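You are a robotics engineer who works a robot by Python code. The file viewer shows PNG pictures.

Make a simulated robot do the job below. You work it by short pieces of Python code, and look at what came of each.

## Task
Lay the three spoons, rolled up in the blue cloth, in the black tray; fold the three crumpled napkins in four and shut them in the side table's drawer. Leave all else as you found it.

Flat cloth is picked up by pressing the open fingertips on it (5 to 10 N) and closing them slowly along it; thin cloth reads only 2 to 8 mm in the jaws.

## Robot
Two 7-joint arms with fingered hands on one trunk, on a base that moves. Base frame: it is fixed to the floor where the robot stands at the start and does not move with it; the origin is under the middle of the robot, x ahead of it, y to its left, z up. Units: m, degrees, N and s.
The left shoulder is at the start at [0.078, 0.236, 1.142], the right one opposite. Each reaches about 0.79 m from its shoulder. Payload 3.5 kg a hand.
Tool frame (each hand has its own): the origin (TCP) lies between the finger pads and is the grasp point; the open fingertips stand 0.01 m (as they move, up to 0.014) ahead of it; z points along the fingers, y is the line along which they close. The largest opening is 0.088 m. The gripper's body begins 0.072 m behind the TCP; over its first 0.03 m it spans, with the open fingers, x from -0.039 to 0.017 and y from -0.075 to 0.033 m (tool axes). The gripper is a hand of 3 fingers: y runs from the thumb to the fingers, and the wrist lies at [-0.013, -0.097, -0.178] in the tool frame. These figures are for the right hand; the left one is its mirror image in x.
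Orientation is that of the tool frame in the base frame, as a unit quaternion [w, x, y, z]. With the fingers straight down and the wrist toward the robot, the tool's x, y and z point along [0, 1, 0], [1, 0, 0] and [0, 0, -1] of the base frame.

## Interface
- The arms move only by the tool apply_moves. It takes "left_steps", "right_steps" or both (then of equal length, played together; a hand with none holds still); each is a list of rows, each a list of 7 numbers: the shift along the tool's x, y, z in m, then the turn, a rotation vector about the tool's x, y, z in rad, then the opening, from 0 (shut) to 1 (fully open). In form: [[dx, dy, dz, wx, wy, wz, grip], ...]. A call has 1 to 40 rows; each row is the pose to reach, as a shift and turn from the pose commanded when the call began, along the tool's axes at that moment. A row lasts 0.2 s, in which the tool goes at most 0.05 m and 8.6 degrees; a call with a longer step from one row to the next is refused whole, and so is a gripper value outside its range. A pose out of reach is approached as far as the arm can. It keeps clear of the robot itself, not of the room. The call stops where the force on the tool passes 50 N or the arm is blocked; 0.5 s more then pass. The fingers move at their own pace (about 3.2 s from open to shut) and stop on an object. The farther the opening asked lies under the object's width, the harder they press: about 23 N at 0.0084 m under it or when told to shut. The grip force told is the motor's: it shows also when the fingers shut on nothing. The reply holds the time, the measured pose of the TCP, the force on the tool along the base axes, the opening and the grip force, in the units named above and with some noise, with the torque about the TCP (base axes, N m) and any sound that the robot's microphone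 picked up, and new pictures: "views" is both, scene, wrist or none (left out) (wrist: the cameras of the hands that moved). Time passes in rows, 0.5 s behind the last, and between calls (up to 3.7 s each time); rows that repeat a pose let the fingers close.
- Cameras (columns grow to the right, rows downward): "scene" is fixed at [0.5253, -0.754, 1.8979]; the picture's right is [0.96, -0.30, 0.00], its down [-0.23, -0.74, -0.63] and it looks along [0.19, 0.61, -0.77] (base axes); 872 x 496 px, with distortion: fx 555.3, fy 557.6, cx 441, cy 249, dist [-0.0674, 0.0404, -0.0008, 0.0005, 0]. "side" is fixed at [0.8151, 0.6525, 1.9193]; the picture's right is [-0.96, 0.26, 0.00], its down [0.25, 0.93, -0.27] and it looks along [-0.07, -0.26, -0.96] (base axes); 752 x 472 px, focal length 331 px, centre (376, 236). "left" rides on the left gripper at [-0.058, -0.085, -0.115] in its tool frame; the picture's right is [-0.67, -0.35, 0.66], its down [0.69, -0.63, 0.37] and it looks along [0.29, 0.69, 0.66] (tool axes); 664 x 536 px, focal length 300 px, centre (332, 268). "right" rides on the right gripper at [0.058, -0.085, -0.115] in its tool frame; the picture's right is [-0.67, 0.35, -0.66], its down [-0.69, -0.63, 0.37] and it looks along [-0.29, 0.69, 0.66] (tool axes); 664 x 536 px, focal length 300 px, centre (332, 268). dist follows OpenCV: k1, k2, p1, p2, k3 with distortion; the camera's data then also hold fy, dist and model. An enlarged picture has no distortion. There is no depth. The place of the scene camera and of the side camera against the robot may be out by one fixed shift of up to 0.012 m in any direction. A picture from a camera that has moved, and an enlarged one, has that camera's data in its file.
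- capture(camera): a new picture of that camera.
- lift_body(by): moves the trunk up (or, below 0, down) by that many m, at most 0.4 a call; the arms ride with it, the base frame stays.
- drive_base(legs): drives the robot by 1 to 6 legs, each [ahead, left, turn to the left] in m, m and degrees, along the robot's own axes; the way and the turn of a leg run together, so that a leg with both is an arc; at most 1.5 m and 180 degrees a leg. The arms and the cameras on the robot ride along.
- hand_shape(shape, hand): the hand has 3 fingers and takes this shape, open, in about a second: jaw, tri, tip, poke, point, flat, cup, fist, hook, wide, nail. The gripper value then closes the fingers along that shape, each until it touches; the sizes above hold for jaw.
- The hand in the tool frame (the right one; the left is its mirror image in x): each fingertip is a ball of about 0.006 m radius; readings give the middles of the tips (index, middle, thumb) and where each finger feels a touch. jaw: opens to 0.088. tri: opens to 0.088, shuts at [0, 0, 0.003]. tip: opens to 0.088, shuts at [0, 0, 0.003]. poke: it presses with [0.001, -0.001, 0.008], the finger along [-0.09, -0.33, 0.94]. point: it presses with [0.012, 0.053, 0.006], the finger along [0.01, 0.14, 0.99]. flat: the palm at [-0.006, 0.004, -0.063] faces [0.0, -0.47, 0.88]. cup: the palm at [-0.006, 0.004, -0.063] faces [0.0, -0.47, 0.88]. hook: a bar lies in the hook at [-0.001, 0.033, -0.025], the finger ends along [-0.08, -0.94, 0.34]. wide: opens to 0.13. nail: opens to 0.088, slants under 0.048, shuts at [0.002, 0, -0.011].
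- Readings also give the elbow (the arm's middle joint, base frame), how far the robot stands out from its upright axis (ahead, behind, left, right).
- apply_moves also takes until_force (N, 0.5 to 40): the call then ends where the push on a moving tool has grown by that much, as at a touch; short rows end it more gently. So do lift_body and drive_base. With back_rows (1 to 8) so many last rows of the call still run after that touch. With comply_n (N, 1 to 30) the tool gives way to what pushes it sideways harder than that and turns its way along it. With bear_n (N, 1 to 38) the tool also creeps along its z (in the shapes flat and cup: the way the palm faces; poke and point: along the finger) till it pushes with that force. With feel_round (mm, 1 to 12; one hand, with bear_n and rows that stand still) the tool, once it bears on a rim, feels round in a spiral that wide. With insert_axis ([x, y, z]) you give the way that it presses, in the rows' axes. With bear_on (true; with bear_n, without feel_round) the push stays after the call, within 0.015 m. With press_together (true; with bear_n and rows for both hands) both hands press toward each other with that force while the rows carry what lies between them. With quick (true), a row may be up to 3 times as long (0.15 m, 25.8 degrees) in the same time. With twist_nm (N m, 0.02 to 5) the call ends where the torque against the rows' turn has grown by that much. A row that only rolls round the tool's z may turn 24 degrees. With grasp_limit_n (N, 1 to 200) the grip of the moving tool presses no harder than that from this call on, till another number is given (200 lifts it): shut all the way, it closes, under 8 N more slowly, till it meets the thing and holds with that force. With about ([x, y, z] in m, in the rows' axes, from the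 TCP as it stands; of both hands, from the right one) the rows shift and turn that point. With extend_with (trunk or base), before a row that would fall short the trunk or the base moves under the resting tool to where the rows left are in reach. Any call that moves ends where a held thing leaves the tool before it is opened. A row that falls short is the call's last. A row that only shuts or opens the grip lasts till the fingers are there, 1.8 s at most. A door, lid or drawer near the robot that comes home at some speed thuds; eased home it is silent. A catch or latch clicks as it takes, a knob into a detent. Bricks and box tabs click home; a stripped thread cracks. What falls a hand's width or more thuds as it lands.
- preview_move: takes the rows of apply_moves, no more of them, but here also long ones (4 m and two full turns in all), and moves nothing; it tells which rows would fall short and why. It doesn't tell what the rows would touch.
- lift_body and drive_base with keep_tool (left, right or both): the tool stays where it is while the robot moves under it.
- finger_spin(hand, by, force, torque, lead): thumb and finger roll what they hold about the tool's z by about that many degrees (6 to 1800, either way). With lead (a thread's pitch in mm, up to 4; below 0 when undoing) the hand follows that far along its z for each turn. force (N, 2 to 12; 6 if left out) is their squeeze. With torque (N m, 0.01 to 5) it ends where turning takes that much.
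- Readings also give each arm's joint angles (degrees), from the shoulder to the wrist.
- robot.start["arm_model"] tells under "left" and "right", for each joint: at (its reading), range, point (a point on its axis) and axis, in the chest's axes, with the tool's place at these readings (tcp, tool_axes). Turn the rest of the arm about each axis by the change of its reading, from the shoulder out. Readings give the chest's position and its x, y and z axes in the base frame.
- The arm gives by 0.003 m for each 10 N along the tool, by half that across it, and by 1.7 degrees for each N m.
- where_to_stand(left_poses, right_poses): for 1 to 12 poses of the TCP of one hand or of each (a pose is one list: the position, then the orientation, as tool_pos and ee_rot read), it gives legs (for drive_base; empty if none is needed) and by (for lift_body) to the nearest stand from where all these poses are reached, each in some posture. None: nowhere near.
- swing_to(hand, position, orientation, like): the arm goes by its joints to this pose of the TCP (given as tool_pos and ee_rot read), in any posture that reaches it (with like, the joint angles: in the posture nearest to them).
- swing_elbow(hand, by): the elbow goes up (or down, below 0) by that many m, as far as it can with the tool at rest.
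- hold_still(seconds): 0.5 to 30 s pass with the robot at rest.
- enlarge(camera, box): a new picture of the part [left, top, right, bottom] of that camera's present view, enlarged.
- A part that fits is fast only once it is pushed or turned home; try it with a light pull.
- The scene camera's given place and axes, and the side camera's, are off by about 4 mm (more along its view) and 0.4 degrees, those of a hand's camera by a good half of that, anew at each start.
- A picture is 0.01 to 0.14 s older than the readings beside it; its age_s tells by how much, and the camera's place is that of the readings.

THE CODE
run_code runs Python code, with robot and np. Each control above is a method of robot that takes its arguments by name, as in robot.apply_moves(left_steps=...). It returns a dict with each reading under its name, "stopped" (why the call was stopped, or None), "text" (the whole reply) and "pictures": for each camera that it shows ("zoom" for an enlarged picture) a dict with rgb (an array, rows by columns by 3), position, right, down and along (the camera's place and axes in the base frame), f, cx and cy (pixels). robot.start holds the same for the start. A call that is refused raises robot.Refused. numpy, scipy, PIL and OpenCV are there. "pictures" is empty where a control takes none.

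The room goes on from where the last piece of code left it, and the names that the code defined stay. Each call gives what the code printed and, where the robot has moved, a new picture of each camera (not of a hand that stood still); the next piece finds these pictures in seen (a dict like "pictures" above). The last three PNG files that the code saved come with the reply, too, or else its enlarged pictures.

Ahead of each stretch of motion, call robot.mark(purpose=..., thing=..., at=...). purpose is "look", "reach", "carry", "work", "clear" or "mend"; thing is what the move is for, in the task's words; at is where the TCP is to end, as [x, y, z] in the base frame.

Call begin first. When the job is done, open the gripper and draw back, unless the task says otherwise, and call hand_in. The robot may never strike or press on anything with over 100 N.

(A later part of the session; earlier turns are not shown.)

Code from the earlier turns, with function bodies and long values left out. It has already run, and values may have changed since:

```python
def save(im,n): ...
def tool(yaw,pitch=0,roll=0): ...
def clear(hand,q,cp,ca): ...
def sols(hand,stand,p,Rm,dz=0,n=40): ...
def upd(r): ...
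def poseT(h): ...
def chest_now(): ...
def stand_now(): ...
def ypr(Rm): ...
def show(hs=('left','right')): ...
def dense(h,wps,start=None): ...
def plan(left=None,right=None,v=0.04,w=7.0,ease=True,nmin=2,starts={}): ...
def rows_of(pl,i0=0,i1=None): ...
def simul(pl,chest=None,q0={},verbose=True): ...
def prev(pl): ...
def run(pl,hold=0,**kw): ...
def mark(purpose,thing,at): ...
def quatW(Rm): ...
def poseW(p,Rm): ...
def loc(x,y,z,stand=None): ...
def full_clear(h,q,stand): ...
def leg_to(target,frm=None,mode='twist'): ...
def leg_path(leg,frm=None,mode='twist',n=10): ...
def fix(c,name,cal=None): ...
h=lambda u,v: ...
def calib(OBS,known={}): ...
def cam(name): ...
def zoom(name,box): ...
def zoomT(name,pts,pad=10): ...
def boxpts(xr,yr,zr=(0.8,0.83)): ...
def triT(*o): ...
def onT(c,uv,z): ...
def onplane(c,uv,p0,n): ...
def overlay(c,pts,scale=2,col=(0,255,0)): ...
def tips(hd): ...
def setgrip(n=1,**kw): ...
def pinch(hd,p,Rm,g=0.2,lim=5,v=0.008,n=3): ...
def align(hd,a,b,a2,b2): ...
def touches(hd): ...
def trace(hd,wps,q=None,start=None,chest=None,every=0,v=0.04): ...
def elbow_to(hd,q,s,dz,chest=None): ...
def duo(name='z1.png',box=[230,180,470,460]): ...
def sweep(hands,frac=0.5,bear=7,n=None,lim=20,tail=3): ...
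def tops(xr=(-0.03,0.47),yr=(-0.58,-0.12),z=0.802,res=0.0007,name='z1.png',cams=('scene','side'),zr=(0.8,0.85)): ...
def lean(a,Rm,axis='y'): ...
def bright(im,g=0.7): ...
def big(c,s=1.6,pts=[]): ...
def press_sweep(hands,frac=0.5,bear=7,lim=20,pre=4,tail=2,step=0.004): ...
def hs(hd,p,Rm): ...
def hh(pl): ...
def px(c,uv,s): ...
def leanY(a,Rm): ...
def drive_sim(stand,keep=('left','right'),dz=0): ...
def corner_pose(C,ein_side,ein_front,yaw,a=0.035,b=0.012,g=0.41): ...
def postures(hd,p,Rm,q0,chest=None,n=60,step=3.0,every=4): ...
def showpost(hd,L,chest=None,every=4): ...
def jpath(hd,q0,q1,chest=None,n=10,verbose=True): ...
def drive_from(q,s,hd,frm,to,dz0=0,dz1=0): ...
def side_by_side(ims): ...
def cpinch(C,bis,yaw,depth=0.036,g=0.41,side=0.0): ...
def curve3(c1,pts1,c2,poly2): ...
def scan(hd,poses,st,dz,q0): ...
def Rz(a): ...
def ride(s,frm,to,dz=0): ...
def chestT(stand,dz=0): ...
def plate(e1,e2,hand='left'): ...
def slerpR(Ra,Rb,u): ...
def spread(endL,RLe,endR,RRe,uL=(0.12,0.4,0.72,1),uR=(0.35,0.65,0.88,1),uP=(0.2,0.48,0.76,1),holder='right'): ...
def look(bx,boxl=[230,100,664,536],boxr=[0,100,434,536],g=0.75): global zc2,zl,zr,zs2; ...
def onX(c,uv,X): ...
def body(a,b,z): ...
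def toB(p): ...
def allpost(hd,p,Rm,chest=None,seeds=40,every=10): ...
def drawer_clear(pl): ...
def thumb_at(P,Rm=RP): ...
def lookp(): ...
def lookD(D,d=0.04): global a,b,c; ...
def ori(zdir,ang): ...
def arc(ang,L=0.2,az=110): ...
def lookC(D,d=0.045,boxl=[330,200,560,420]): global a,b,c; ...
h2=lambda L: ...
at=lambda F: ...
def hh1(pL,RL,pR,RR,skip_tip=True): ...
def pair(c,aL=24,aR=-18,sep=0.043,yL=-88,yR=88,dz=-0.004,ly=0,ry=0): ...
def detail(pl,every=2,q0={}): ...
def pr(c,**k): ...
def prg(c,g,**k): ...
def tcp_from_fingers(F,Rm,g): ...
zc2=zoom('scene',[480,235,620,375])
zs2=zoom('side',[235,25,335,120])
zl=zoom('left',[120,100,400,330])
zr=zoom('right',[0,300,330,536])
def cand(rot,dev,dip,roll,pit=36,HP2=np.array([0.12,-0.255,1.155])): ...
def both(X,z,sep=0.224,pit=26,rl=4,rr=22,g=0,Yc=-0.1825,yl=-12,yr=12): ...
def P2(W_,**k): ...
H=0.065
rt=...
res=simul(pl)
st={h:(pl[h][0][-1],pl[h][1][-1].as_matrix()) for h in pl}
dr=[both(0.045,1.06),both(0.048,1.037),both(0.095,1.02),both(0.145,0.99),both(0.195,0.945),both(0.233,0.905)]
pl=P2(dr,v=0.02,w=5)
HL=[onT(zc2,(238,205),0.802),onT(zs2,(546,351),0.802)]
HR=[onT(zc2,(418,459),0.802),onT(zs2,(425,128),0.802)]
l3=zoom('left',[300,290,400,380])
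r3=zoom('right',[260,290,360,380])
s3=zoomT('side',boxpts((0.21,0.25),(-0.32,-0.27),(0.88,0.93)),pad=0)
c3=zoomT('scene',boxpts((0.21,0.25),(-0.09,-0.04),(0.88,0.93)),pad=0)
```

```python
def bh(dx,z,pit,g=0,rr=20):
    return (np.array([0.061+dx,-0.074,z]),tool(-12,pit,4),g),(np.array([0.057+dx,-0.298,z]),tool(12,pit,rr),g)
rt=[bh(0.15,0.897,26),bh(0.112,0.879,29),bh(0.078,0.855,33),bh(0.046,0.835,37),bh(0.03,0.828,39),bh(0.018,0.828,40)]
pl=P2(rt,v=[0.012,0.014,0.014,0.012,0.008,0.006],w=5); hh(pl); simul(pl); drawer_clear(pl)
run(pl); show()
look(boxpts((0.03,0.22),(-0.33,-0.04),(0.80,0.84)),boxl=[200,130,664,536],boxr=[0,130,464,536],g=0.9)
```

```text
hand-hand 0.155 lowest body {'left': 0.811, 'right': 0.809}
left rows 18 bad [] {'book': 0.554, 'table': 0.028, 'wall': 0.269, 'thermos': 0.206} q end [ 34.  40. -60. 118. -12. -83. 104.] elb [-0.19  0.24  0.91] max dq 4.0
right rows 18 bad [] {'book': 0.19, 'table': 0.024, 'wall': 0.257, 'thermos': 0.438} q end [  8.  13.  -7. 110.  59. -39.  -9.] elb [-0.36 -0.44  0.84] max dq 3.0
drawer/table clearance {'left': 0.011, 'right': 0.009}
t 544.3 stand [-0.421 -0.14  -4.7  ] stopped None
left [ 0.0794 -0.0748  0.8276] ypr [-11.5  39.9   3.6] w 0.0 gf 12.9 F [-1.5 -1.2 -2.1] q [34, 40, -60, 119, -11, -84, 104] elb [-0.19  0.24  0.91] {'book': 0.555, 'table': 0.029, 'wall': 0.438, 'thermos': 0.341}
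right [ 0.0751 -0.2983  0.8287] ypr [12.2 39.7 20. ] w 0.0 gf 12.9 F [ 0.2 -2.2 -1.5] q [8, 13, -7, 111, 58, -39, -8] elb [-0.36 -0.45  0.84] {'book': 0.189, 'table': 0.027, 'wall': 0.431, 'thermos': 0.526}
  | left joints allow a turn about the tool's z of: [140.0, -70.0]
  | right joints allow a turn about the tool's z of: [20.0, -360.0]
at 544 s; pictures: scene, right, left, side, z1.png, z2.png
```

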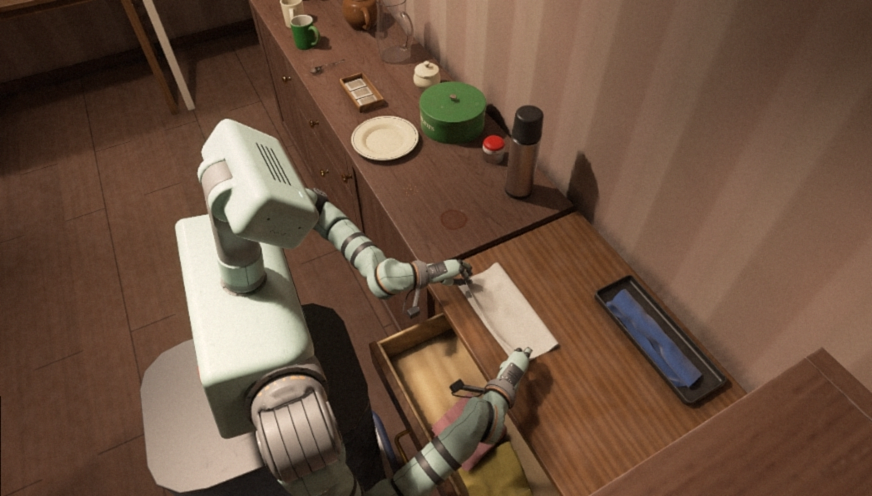

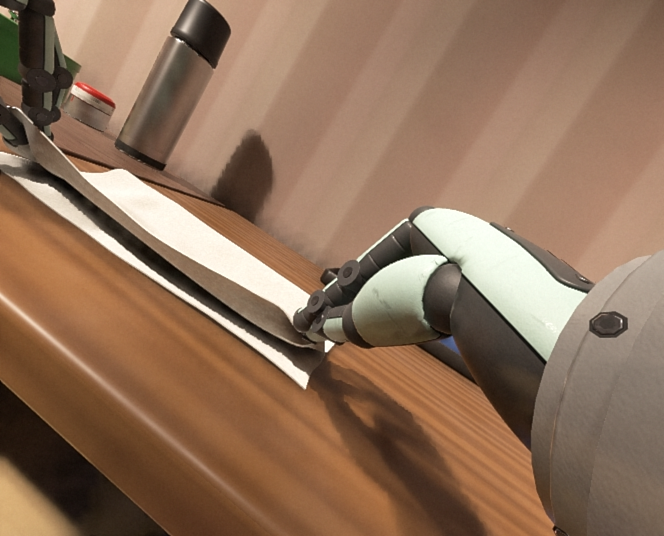

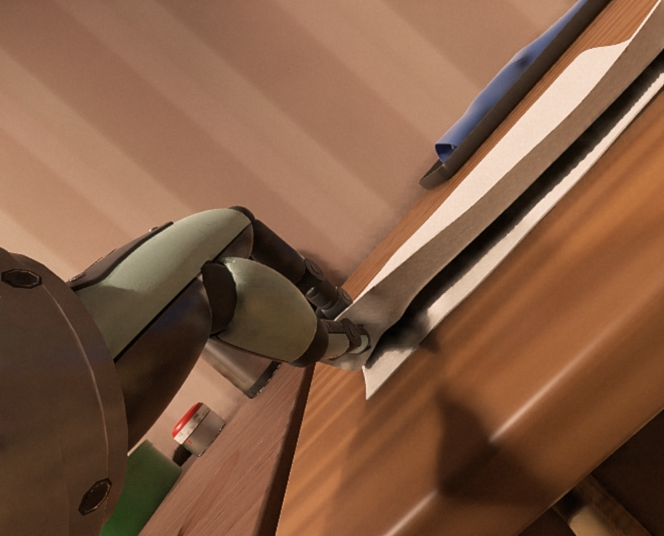

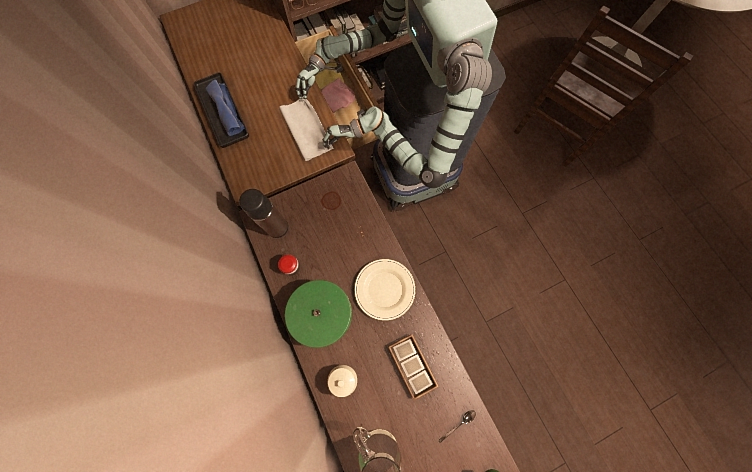

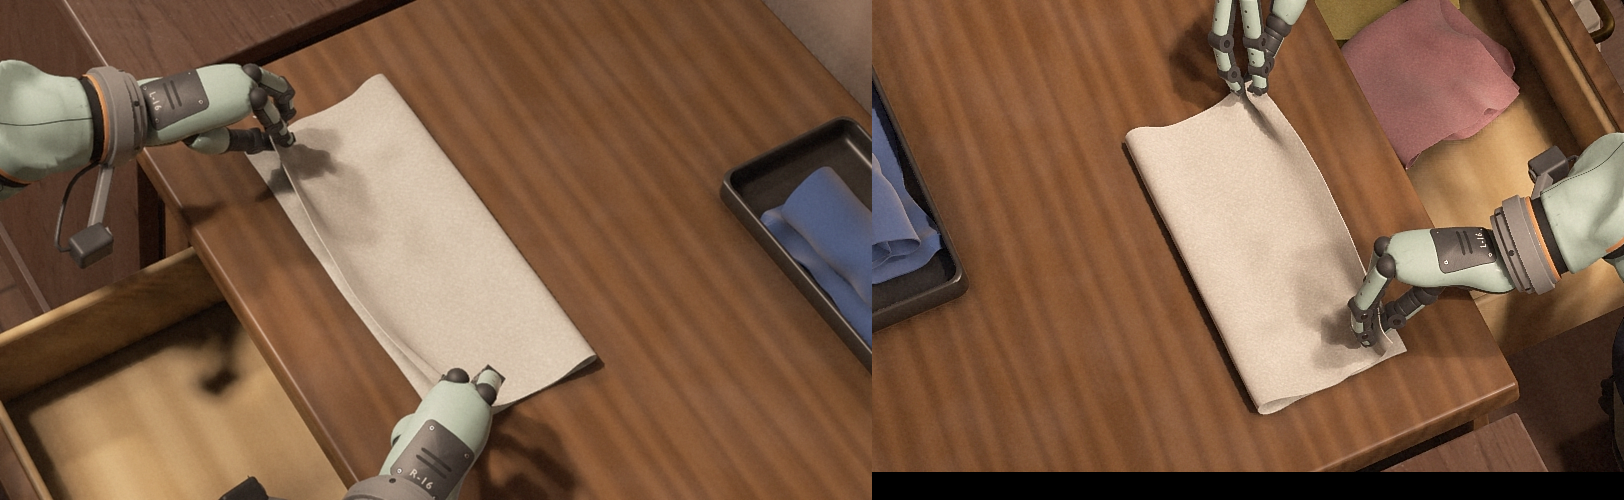

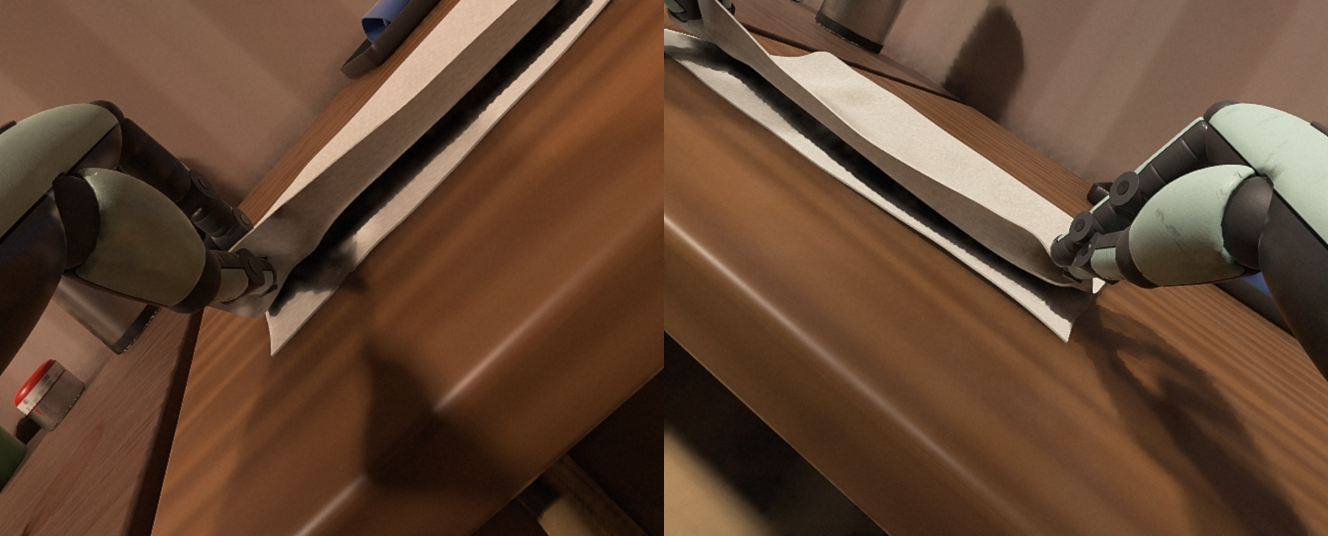

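```python
print('fold L',triT((zc2,380,75),(zs2,387,410)),'fold R',triT((zc2,598,356),(zs2,255,136)))
print('hem L',onT(zl,(272,355),0.801).round(4),onT(zs2,(534,351),0.802).round(4),'hem R',onT(zr,(404,341),0.801).round(4))
pL,RL=poseT('left'); pR,RR=poseT('right')
def cands(midL,midR,xl=0.082,xr=0.162,Yc=-0.1845,aL=4,aR=-4):
    wl=[(pL+[-0.008,0,0.002],RL,0.3),(pL+[-0.05,0.004,0.008],RL,0.3)]+midL+[((xl,Yc,0.845),lean(aL,tool(-90,0)),0.54)]
    wr=[(pR+[-0.008,0,0.002],RR,0.3),(pR+[-0.05,-0.004,0.008],RR,0.3)]+midR+[((xr,Yc,0.845),lean(aR,tool(90,0)),0.54)]
    return wl,wr
for midL in ([((0.02,-0.08,0.875),tool(-15,15),0.4),((0.045,-0.13,0.885),tool(-55,-5),0.5)],[((0.02,-0.08,0.875),tool(-25,28),0.4),((0.045,-0.13,0.885),lean(15,tool(-62,0)),0.5)],[((0.02,-0.08,0.875),tool(-20,20),0.4),((0.04,-0.15,0.885),lean(8,tool(-58,-8)),0.5)]):
    midR=[((0.03,-0.30,0.875),tool(25,25,10),0.4),((0.10,-0.25,0.885),tool(60,8),0.5)]
    wl,wr=cands(midL,midR); p3=plan(left=wl,right=wr,v=[0.002,0.015,0.025,0.03,0.025],w=7); hh(p3); simul(p3)
detail(p3,3)
```

```text
fold L (array([ 0.1746, -0.0535,  0.8121]), [0.0015, 0.0015]) fold R (array([ 0.1758, -0.3107,  0.8103]), [0.0007, 0.0007])
hem L [ 0.0609 -0.0582  0.801 ] [ 0.0608 -0.0569  0.802 ] hem R [ 0.0646 -0.3123  0.801 ]
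hand-hand 0.024 lowest body {'left': 0.81, 'right': 0.81}
left rows 24 bad [] {'book': 0.508, 'table': 0.027, 'wall': 0.34, 'thermos': 0.274} q end [ 59.  26. -43.  87.  93. -83.  -9.] elb [-0.08  0.14  0.97] max dq 15.0
right rows 24 bad [] {'book': 0.124, 'table': 0.025, 'wall': 0.238, 'thermos': 0.328} q end [  74.   10.  -25.   37.  102. -100.  -38.] elb [-0.09 -0.37  1.03] max dq 14.0
hand-hand 0.034 lowest body {'left': 0.81, 'right': 0.81}
left rows 22 bad [] {'book': 0.508, 'table': 0.027, 'wall': 0.34, 'thermos': 0.264} q end [ 81.  39. -78.  88. 106. -50. -15.] elb [-0.04  0.17  1.08] max dq 16.0
right rows 22 bad [] {'book': 0.124, 'table': 0.025, 'wall': 0.238, 'thermos': 0.328} q end [  74.   10.  -25.   37.  102. -100.  -38.] elb [-0.09 -0.37  1.03] max dq 16.0
hand-hand 0.026 lowest body {'left': 0.81, 'right': 0.81}
left rows 23 bad [] {'book': 0.508, 'table': 0.027, 'wall': 0.34, 'thermos': 0.271} q end [ 64.  32. -53.  87.  97. -73. -10.] elb [-0.07  0.16  1.  ] max dq 15.0
right rows 23 bad [] {'book': 0.125, 'table': 0.025, 'wall': 0.238, 'thermos': 0.328} q end [  74.   10.  -25.   37.  102. -100.  -38.] elb [-0.09 -0.37  1.03] max dq 15.0
l 0 [ 0.079 -0.075  0.828] [ 34.  40. -60. 118. -11. -83. 104.] ok elb [-0.18  0.24  0.91] wr [-0.11 -0.04  0.9 ] 0.554 0.027
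l 3 [ 0.077 -0.075  0.828] [ 34.  40. -60. 118. -11. -84. 104.] ok elb [-0.19  0.24  0.91] wr [-0.11 -0.04  0.9 ] 0.554 0.028
l 6 [ 0.058 -0.074  0.831] [ 32.  40. -61. 122. -12. -86. 103.] ok elb [-0.2   0.24  0.91] wr [-0.13 -0.03  0.91] 0.555 0.034
l 9 [ 0.024 -0.072  0.848] [ 30.  42. -58. 132.   1. -90.  97.] ok elb [-0.2   0.26  0.91] wr [-0.15 -0.02  0.95] 0.565 0.069
l 12 [ 0.021 -0.086  0.878] [ 40.  45. -49. 135.  38. -94.  85.] ok elb [-0.16  0.26  0.95] wr [-0.11 -0.02  1.02] 0.573 0.108
l 15 [ 0.029 -0.121  0.883] [ 54.  44. -52. 126.  59. -90.  68.] ok elb [-0.1   0.23  0.99] wr [-0.06 -0.05  1.05] 0.55 0.119
l 18 [ 0.043 -0.154  0.884] [ 65.  40. -55. 112.  77. -86.  45.] ok elb [-0.07  0.19  1.02] wr [-0.01 -0.08  1.07] 0.516 0.125
l 21 [ 0.068 -0.177  0.861] [ 64.  35. -54.  97.  89. -74.   8.] ok elb [-0.07  0.17  1.01] wr [ 0.05 -0.08  1.04] 0.509 0.101
l 23 [ 0.082 -0.184  0.845] [ 64.  32. -53.  87.  97. -73. -10.] ok elb [-0.07  0.16  1.  ] wr [ 0.08 -0.09  1.02] 0.508 0.085
r 0 [ 0.075 -0.298  0.829] [  9.  14.  -8. 110.  58. -39.  -8.] ok elb [-0.36 -0.45  0.84] wr [-0.08 -0.41  0.89] 0.187 0.025
r 3 [ 0.073 -0.298  0.829] [  8.  14.  -7. 110.  58. -39.  -8.] ok elb [-0.37 -0.45  0.84] wr [-0.09 -0.41  0.89] 0.187 0.025
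r 6 [ 0.052 -0.3    0.832] [  5.  14.  -7. 114.  58. -40.  -7.] ok elb [-0.38 -0.45  0.84] wr [-0.11 -0.41  0.9 ] 0.187 0.03
r 9 [ 0.026 -0.302  0.849] [  4.  16.  -6. 123.  56. -53.   3.] ok elb [-0.39 -0.46  0.84] wr [-0.12 -0.41  0.93] 0.178 0.06
r 12 [ 0.034 -0.298  0.877] [ 17.  23.  -8. 124.  65. -77.  18.] ok elb [-0.32 -0.5   0.86] wr [-0.08 -0.41  1.  ] 0.139 0.099
r 15 [ 0.067 -0.276  0.883] [ 32.  28. -14. 111.  79. -85.  12.] ok elb [-0.24 -0.51  0.9 ] wr [-0.01 -0.39  1.03] 0.125 0.112
r 18 [ 0.106 -0.245  0.884] [ 48.  26. -21.  93.  91. -93.   1.] ok elb [-0.17 -0.49  0.94] wr [ 0.06 -0.36  1.05] 0.149 0.12
r 21 [ 0.144 -0.205  0.861] [ 64.  17. -25.  61. 101. -99. -22.] ok elb [-0.11 -0.42  0.99] wr [ 0.15 -0.31  1.03] 0.215 0.1
r 23 [ 0.162 -0.184  0.845] [  74.   10.  -25.   37.  102. -100.  -38.] ok elb [-0.09 -0.37  1.03] wr [ 0.19 -0.28  1.02] 0.258 0.085
at 544 s; pictures: none, as the robot has not moved
```

```python
midL=[((0.02,-0.08,0.875),tool(-25,28),0.4),((0.045,-0.13,0.885),lean(15,tool(-62,0)),0.5)]
midR=[((0.03,-0.30,0.875),tool(25,25,10),0.4),((0.10,-0.25,0.885),tool(60,8),0.5)]
wl=[(pL+[0.005,0,0],RL,0.0),(pL+[0.003,0,0.003],RL,0.3),(pL+[-0.045,0.004,0.008],RL,0.3)]
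wr=[(pR+[0.004,0,0],RR,0.0),(pR+[0.002,0,0.003],RR,0.3),(pR+[-0.045,-0.004,0.008],RR,0.3)]
RcL=lean(2,tool(-90,0)); RcR=lean(-2,tool(90,0))
wl+=midL+[((0.078,-0.18,0.855),RcL,0.54)]; wr+=midR+[((0.155,-0.188,0.855),RcR,0.54)]
p3=plan(left=wl,right=wr,v=[0.004,0.0008,0.012,0.025,0.03,0.025],w=6.5); hh(p3); simul(p3); drawer_clear(p3)
n=len(p3['left'][0])-1; k=int(np.argmax(p3['left'][0][:,2]>0.845)); print(n,k,p3['left'][2].round(2))
mark('clear','white napkin: let go of the first fold',wl[2][0])
cut=lambda pl,i,j:{h:(v[0][i:j+1],v[1][i:j+1],v[2][i:j+1]) for h,v in pl.items()}
run(p3); show()
look(boxpts((0.04,0.2),(-0.33,-0.04),(0.80,0.82)),boxl=[200,130,664,536],boxr=[0,130,464,536],g=0.9)
```

```text
hand-hand 0.031 lowest body {'left': 0.81, 'right': 0.81}
left rows 26 bad [] {'book': 0.512, 'table': 0.027, 'wall': 0.339, 'thermos': 0.261} q end [ 81.  40. -77.  88. 110. -53. -15.] elb [-0.04  0.17  1.09] max dq 15.0
right rows 26 bad [] {'book': 0.124, 'table': 0.025, 'wall': 0.251, 'thermos': 0.336} q end [  70.   12.  -26.   48.  102. -101.  -33.] elb [-0.09 -0.39  1.01] max dq 12.0
drawer/table clearance {'left': 0.01, 'right': 0.01}
26 12 [0.   0.   0.   0.07 0.13 0.2  0.26 0.3  0.3  0.3  0.3  0.31 0.34 0.37 0.4  0.42 0.43 0.45 0.46 0.48 0.49 0.51 0.51 0.52 0.53 0.54 0.54]
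t 551.2 stand [-0.421 -0.14  -4.7  ] stopped None
left [ 0.0778 -0.1802  0.8559] ypr [-90.2   0.3   2.4] w 0.0464 gf 0.1 F [-0.5  0.6 -0.2] q [80, 41, -76, 90, 108, -53, -13] elb [-0.04  0.17  1.09] {'book': 0.513, 'table': 0.098, 'wall': 0.343, 'thermos': 0.263}
right [ 0.1555 -0.1879  0.8549] ypr [89.8  0.1  2. ] w 0.0457 gf 0.0 F [-1.5 -0.7 -2.5] q [69, 13, -26, 51, 102, -102, -31] elb [-0.1  -0.39  1.01] {'book': 0.244, 'table': 0.098, 'wall': 0.255, 'thermos': 0.336}
  | left joints allow a turn about the tool's z of: [80.0, -120.0]
  | right joints allow a turn about the tool's z of: [80.0, -20.0]
at 551 s; pictures: scene, right, left, side, z1.png, z2.png
```

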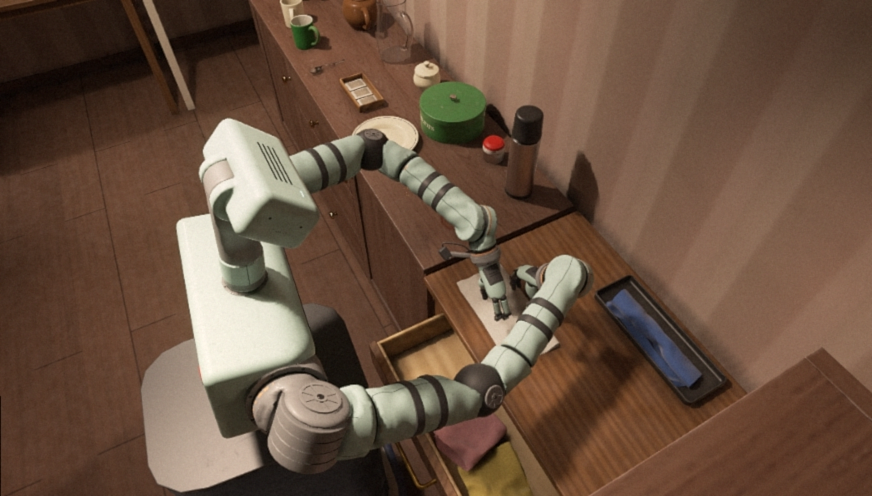

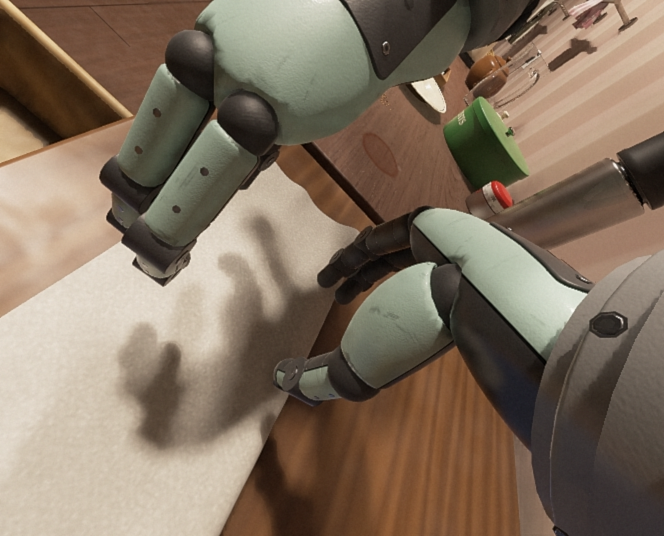

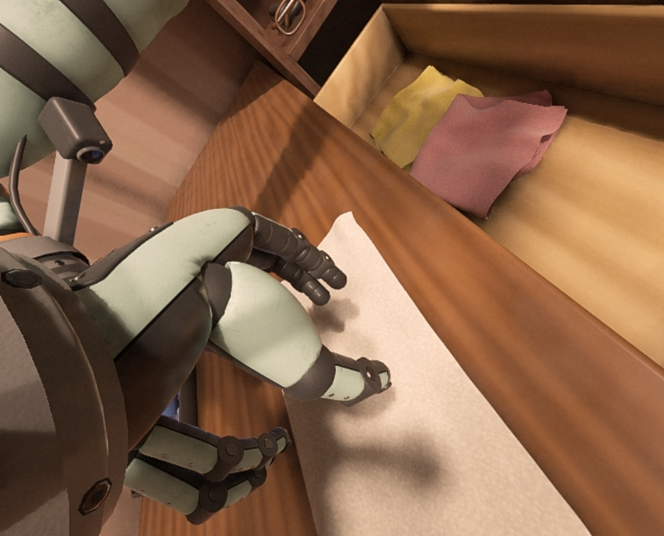

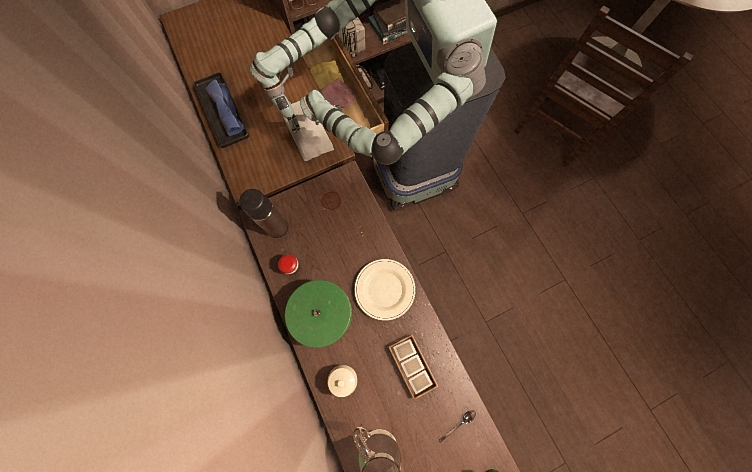

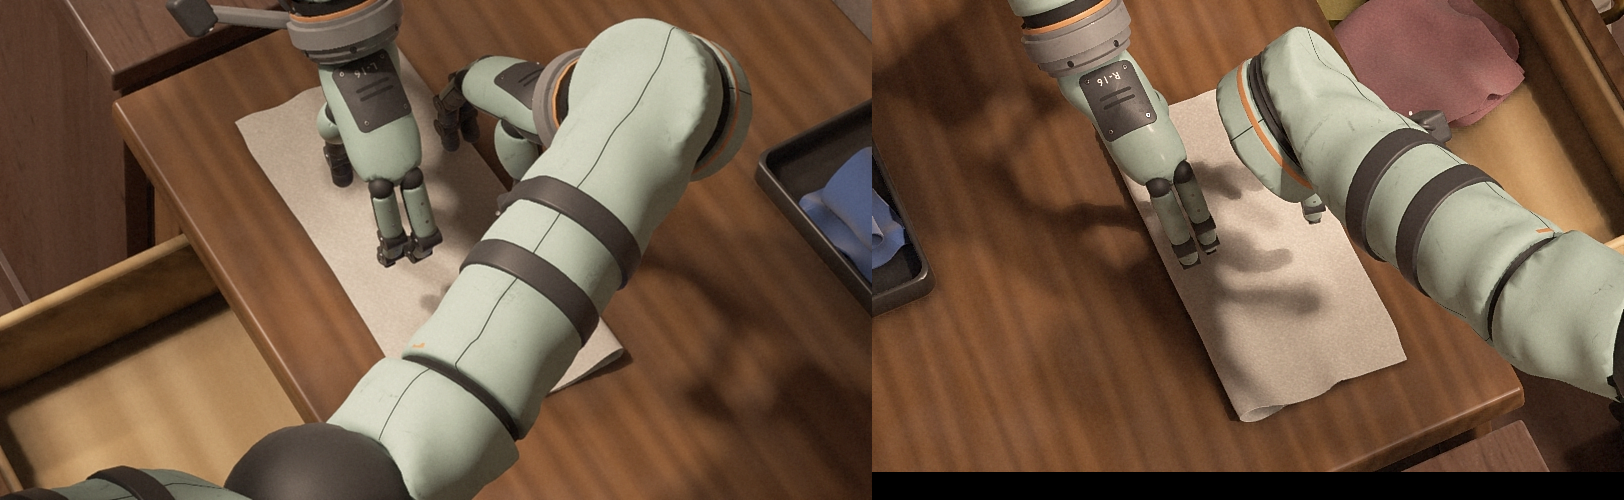

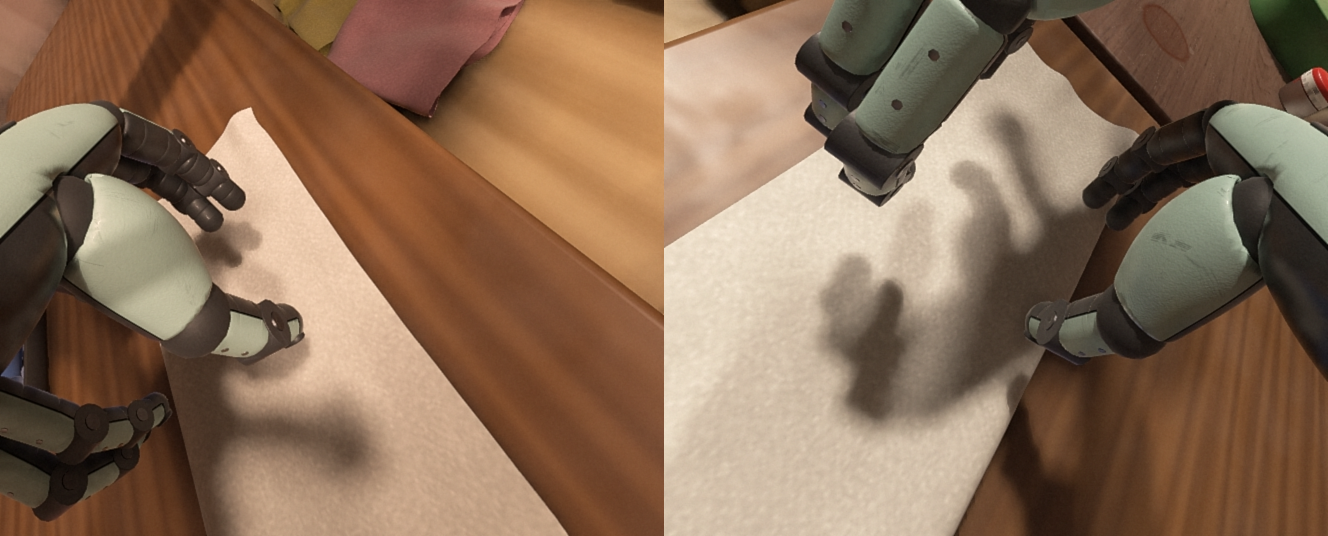

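```python
FL=triT((zc2,235,122),(zs2,534,359)); print('FL',FL)
print('FR',onT(zl,(250,108),0.805).round(4),'BR',onT(zc2,(624,354),0.808).round(4),'BL',onT(zs2,(371,415),0.808).round(4))
print('front edge',[onT(zl,uv,0.805).round(4) for uv in ((330,222),(420,350),(560,525))],[onT(zc2,uv,0.805).round(4) for uv in ((290,210),(340,282))])
print('back edge',[onT(zr,uv,0.808).round(4) for uv in ((295,530),(350,420),(425,262))],[onT(zs2,uv,0.808).round(4) for uv in ((270,215),(320,315))])
print('left edge',[onT(zs2,uv,0.805).round(4) for uv in ((500,372),(440,398))],'right',[onT(zs2,uv,0.805).round(4) for uv in ((300,103),(340,92))])
```

```text
FL (array([ 0.0602, -0.052 ,  0.8018]), [0.0008, 0.0008])
FR [ 0.0513 -0.3028  0.805 ] BR [ 0.1772 -0.3114  0.808 ] BL [ 0.1771 -0.0588  0.808 ]
front edge [array([ 0.0551, -0.1974,  0.805 ]), array([ 0.0573, -0.1321,  0.805 ]), array([ 0.0553, -0.0794,  0.805 ])] [array([ 0.0555, -0.1288,  0.805 ]), array([ 0.0561, -0.1881,  0.805 ])]
back edge [array([ 0.182 , -0.2717,  0.808 ]), array([ 0.1829, -0.2363,  0.808 ]), array([ 0.1828, -0.1552,  0.808 ])] [array([ 0.1796, -0.2317,  0.808 ]), array([ 0.1786, -0.144 ,  0.808 ])]
left edge [array([ 0.086 , -0.0517,  0.805 ]), array([ 0.1303, -0.0517,  0.805 ])] right [array([ 0.126 , -0.3092,  0.805 ]), array([ 0.097 , -0.3051,  0.805 ])]
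at 551 s; pictures: none, as the robot has not moved
```

```python
cL=np.array([0.080,-0.181,0.8138]); cR=np.array([0.155,-0.1835,0.8138])
pl=plan(left=[(cL,RcL,0.54)],right=[(cR,RcR,0.54)],v=0.012,w=4); hh(pl); simul(pl)
mark('reach','white napkin: middle line',cR)
run(pl)
mark('work','white napkin: pinch up the second fold',cR)
press_sweep(['left','right'],0.0,bear=9,lim=15); show()
look(boxpts((0.04,0.2),(-0.31,-0.05),(0.80,0.83)),boxl=[250,180,564,450],boxr=[100,180,414,450],g=0.9)
```

```text
hand-hand 0.03 lowest body {'left': 0.825, 'right': 0.825}
left rows 6 bad [] {'book': 0.512, 'table': 0.054, 'wall': 0.337, 'thermos': 0.261} q end [ 76.  37. -77.  84. 106. -51. -18.] elb [-0.04  0.16  1.06] max dq 1.0
right rows 6 bad [] {'book': 0.247, 'table': 0.054, 'wall': 0.251, 'thermos': 0.332} q end [ 69.  10. -26.  42.  99. -96. -40.] elb [-0.1  -0.38  1.  ] max dq 2.0
[('left', array([ 0.0796, -0.1809,  0.8109]), [0.2, 0.4, 10.6]), ('right', array([ 0.1546, -0.1825,  0.8107]), [1.9, 1.2, 12.0])]
t 560.1 stand [-0.421 -0.14  -4.7  ] stopped None
left [ 0.0794 -0.1805  0.8098] ypr [-89.7  -0.2   1.9] w 0.0104 gf 14.9 F [-1.4  2.5 10.3] q [75, 37, -76, 84, 106, -51, -18] elb [-0.05  0.16  1.06] {'book': 0.512, 'table': 0.052, 'wall': 0.341, 'thermos': 0.265}
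right [ 0.1542 -0.1824  0.8092] ypr [89.8  0.5  1.7] w 0.0108 gf 14.9 F [-0.3 -0.3  9.2] q [68, 10, -26, 43, 98, -95, -40] elb [-0.1  -0.38  1.  ] {'book': 0.258, 'table': 0.052, 'wall': 0.256, 'thermos': 0.332}
  | left joints allow a turn about the tool's z of: [80.0, -130.0]
  | right joints allow a turn about the tool's z of: [80.0, -10.0]
at 561 s; pictures: scene, right, left, side, z1.png, z2.png
```

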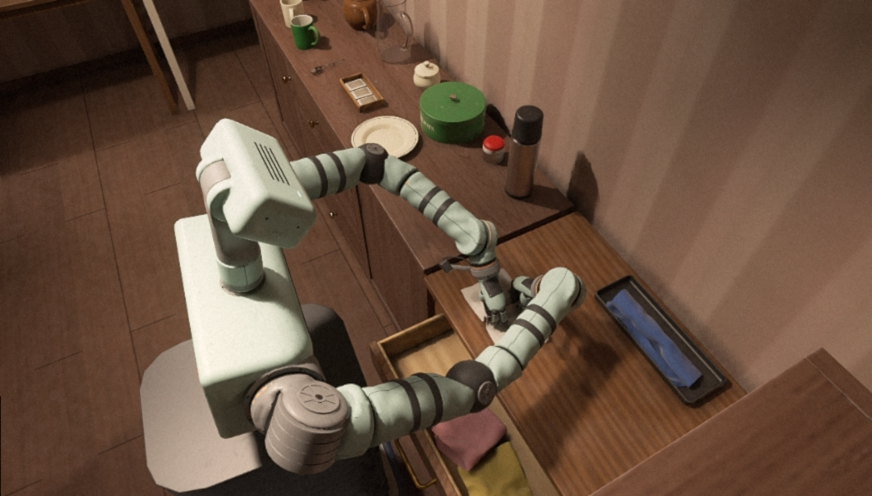

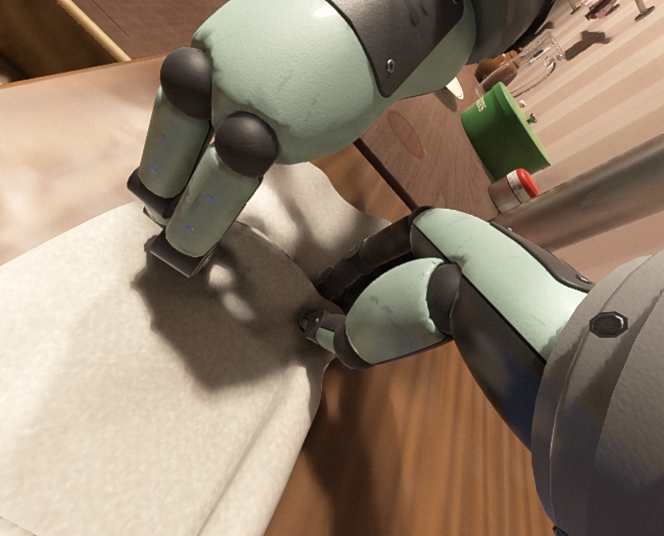

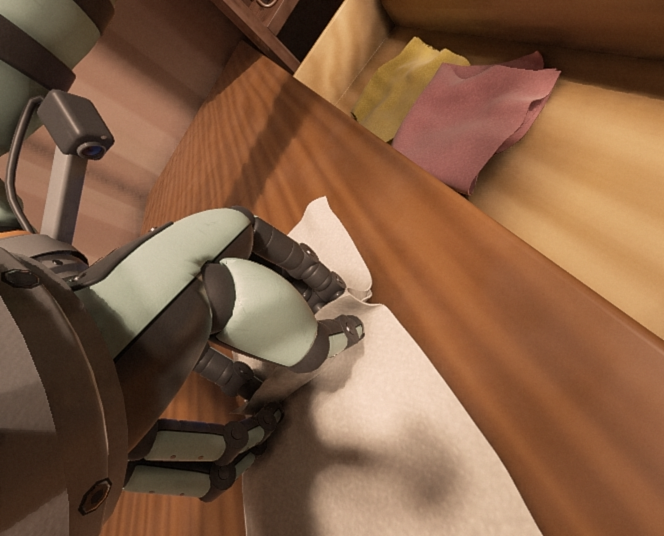

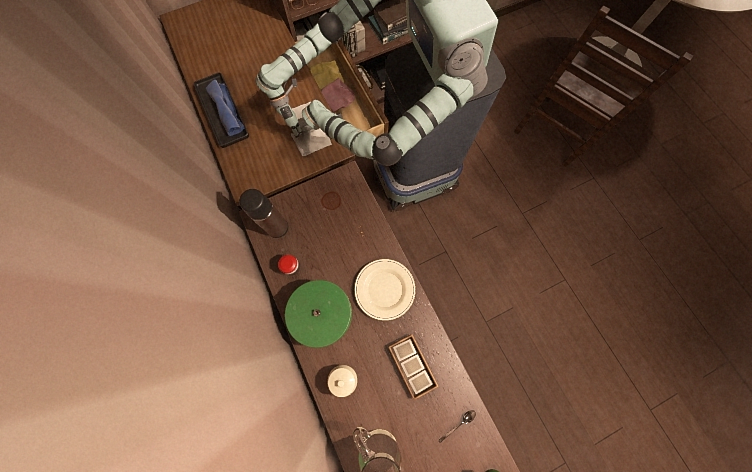

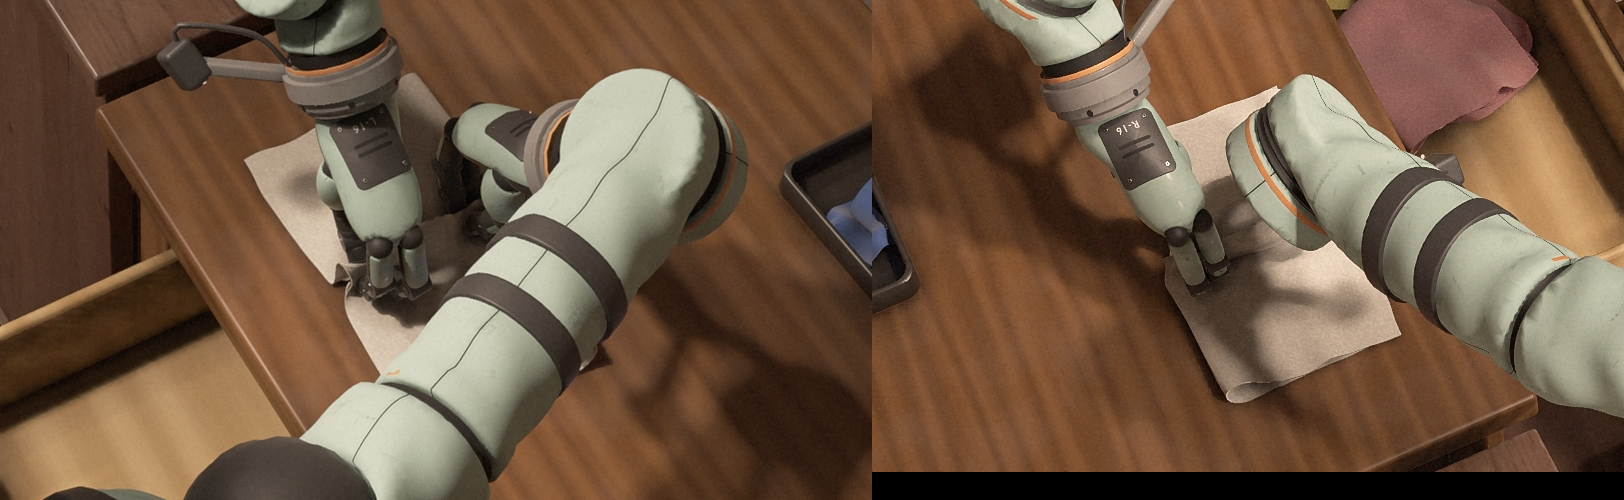

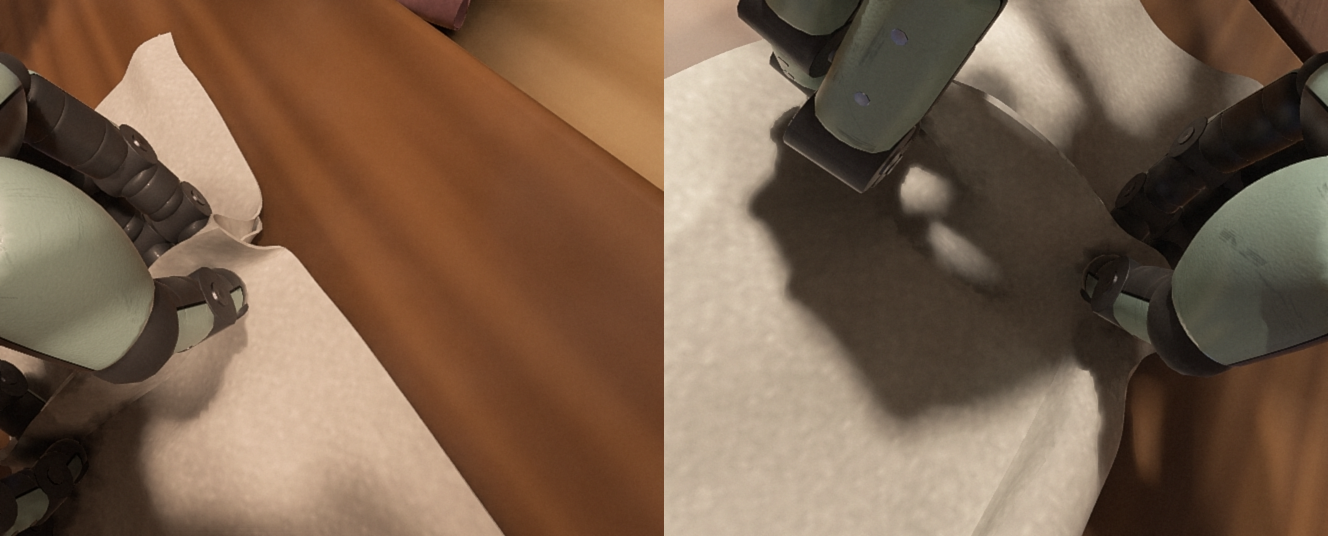

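```python
def pw(c,sep=0.076,tilt=0,g=0,aL=2,aR=-2):
    c=np.array(c,float)
    return (c+[-sep/2,0.001,0],leanY(-tilt,lean(aL,tool(-90,0))),g),(c+[sep/2,-0.001,0],leanY(-tilt,lean(aR,tool(90,0))),g)
W_=[pw((0.117,-0.182,0.83),sep=0.075),pw((0.112,-0.182,0.90)),pw((0.085,-0.183,0.95)),pw((0.0,-0.185,0.955),tilt=4),pw((-0.07,-0.185,0.935),tilt=10),pw((-0.083,-0.175,0.895),tilt=14)]
pl=P2(W_,v=[0.008,0.018,0.02,0.025,0.022,0.015],w=5); hh(pl); simul(pl); drawer_clear(pl)
l3=zoom('left',[340,20,580,210]); save(bright(l3['rgb'],0.8),'z3.png')
print(np.round(pw((0,0,0),tilt=20)[0][1][:,2],2))
mark('carry','white napkin into the drawer',(-0.045,-0.27,0.722))
run(pl); show()
look(boxpts((-0.17,0.0),(-0.27,-0.10),(0.75,0.92)),boxl=[250,130,664,500],boxr=[0,130,414,500],g=0.85)
```

```text
hand-hand 0.029 lowest body {'left': 0.821, 'right': 0.82}
left rows 21 bad [] {'book': 0.479, 'table': 0.05, 'wall': 0.337, 'thermos': 0.262} q end [ 97.  40. -89. 128.  89. -65.  46.] elb [-0.03  0.14  1.17] max dq 7.0
right rows 21 bad [] {'book': 0.146, 'table': 0.049, 'wall': 0.252, 'thermos': 0.332} q end [  38.   23.  -24.  114.  107. -103.   -2.] elb [-0.21 -0.48  0.9 ] max dq 9.0
drawer/table clearance {'left': 0.021, 'right': 0.02}
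[ 0.03  0.34 -0.94]
t 566.0 stand [-0.421 -0.14  -4.7  ] stopped None
left [-0.1205 -0.1737  0.8901] ypr [-90.2 -13.9   1.9] w 0.0072 gf 14.6 F [ 0.3 -1.9  1.4] q [96, 40, -88, 129, 88, -65, 46] elb [-0.03  0.14  1.16] {'book': 0.485, 'table': 0.177, 'wall': 0.449, 'thermos': 0.316}
right [-0.0441 -0.1781  0.8892] ypr [90.3 13.3  2.3] w 0.0068 gf 14.9 F [-1.5 -0.5 -1. ] q [38, 24, -25, 114, 107, -103, -2] elb [-0.21 -0.48  0.9 ] {'book': 0.155, 'table': 0.128, 'wall': 0.452, 'thermos': 0.47}
  | left joints allow a turn about the tool's z of: [80.0, -80.0]
  | right joints allow a turn about the tool's z of: [80.0, -160.0]
at 567 s; pictures: scene, right, left, side, z3.png, z1.png, z2.png
```

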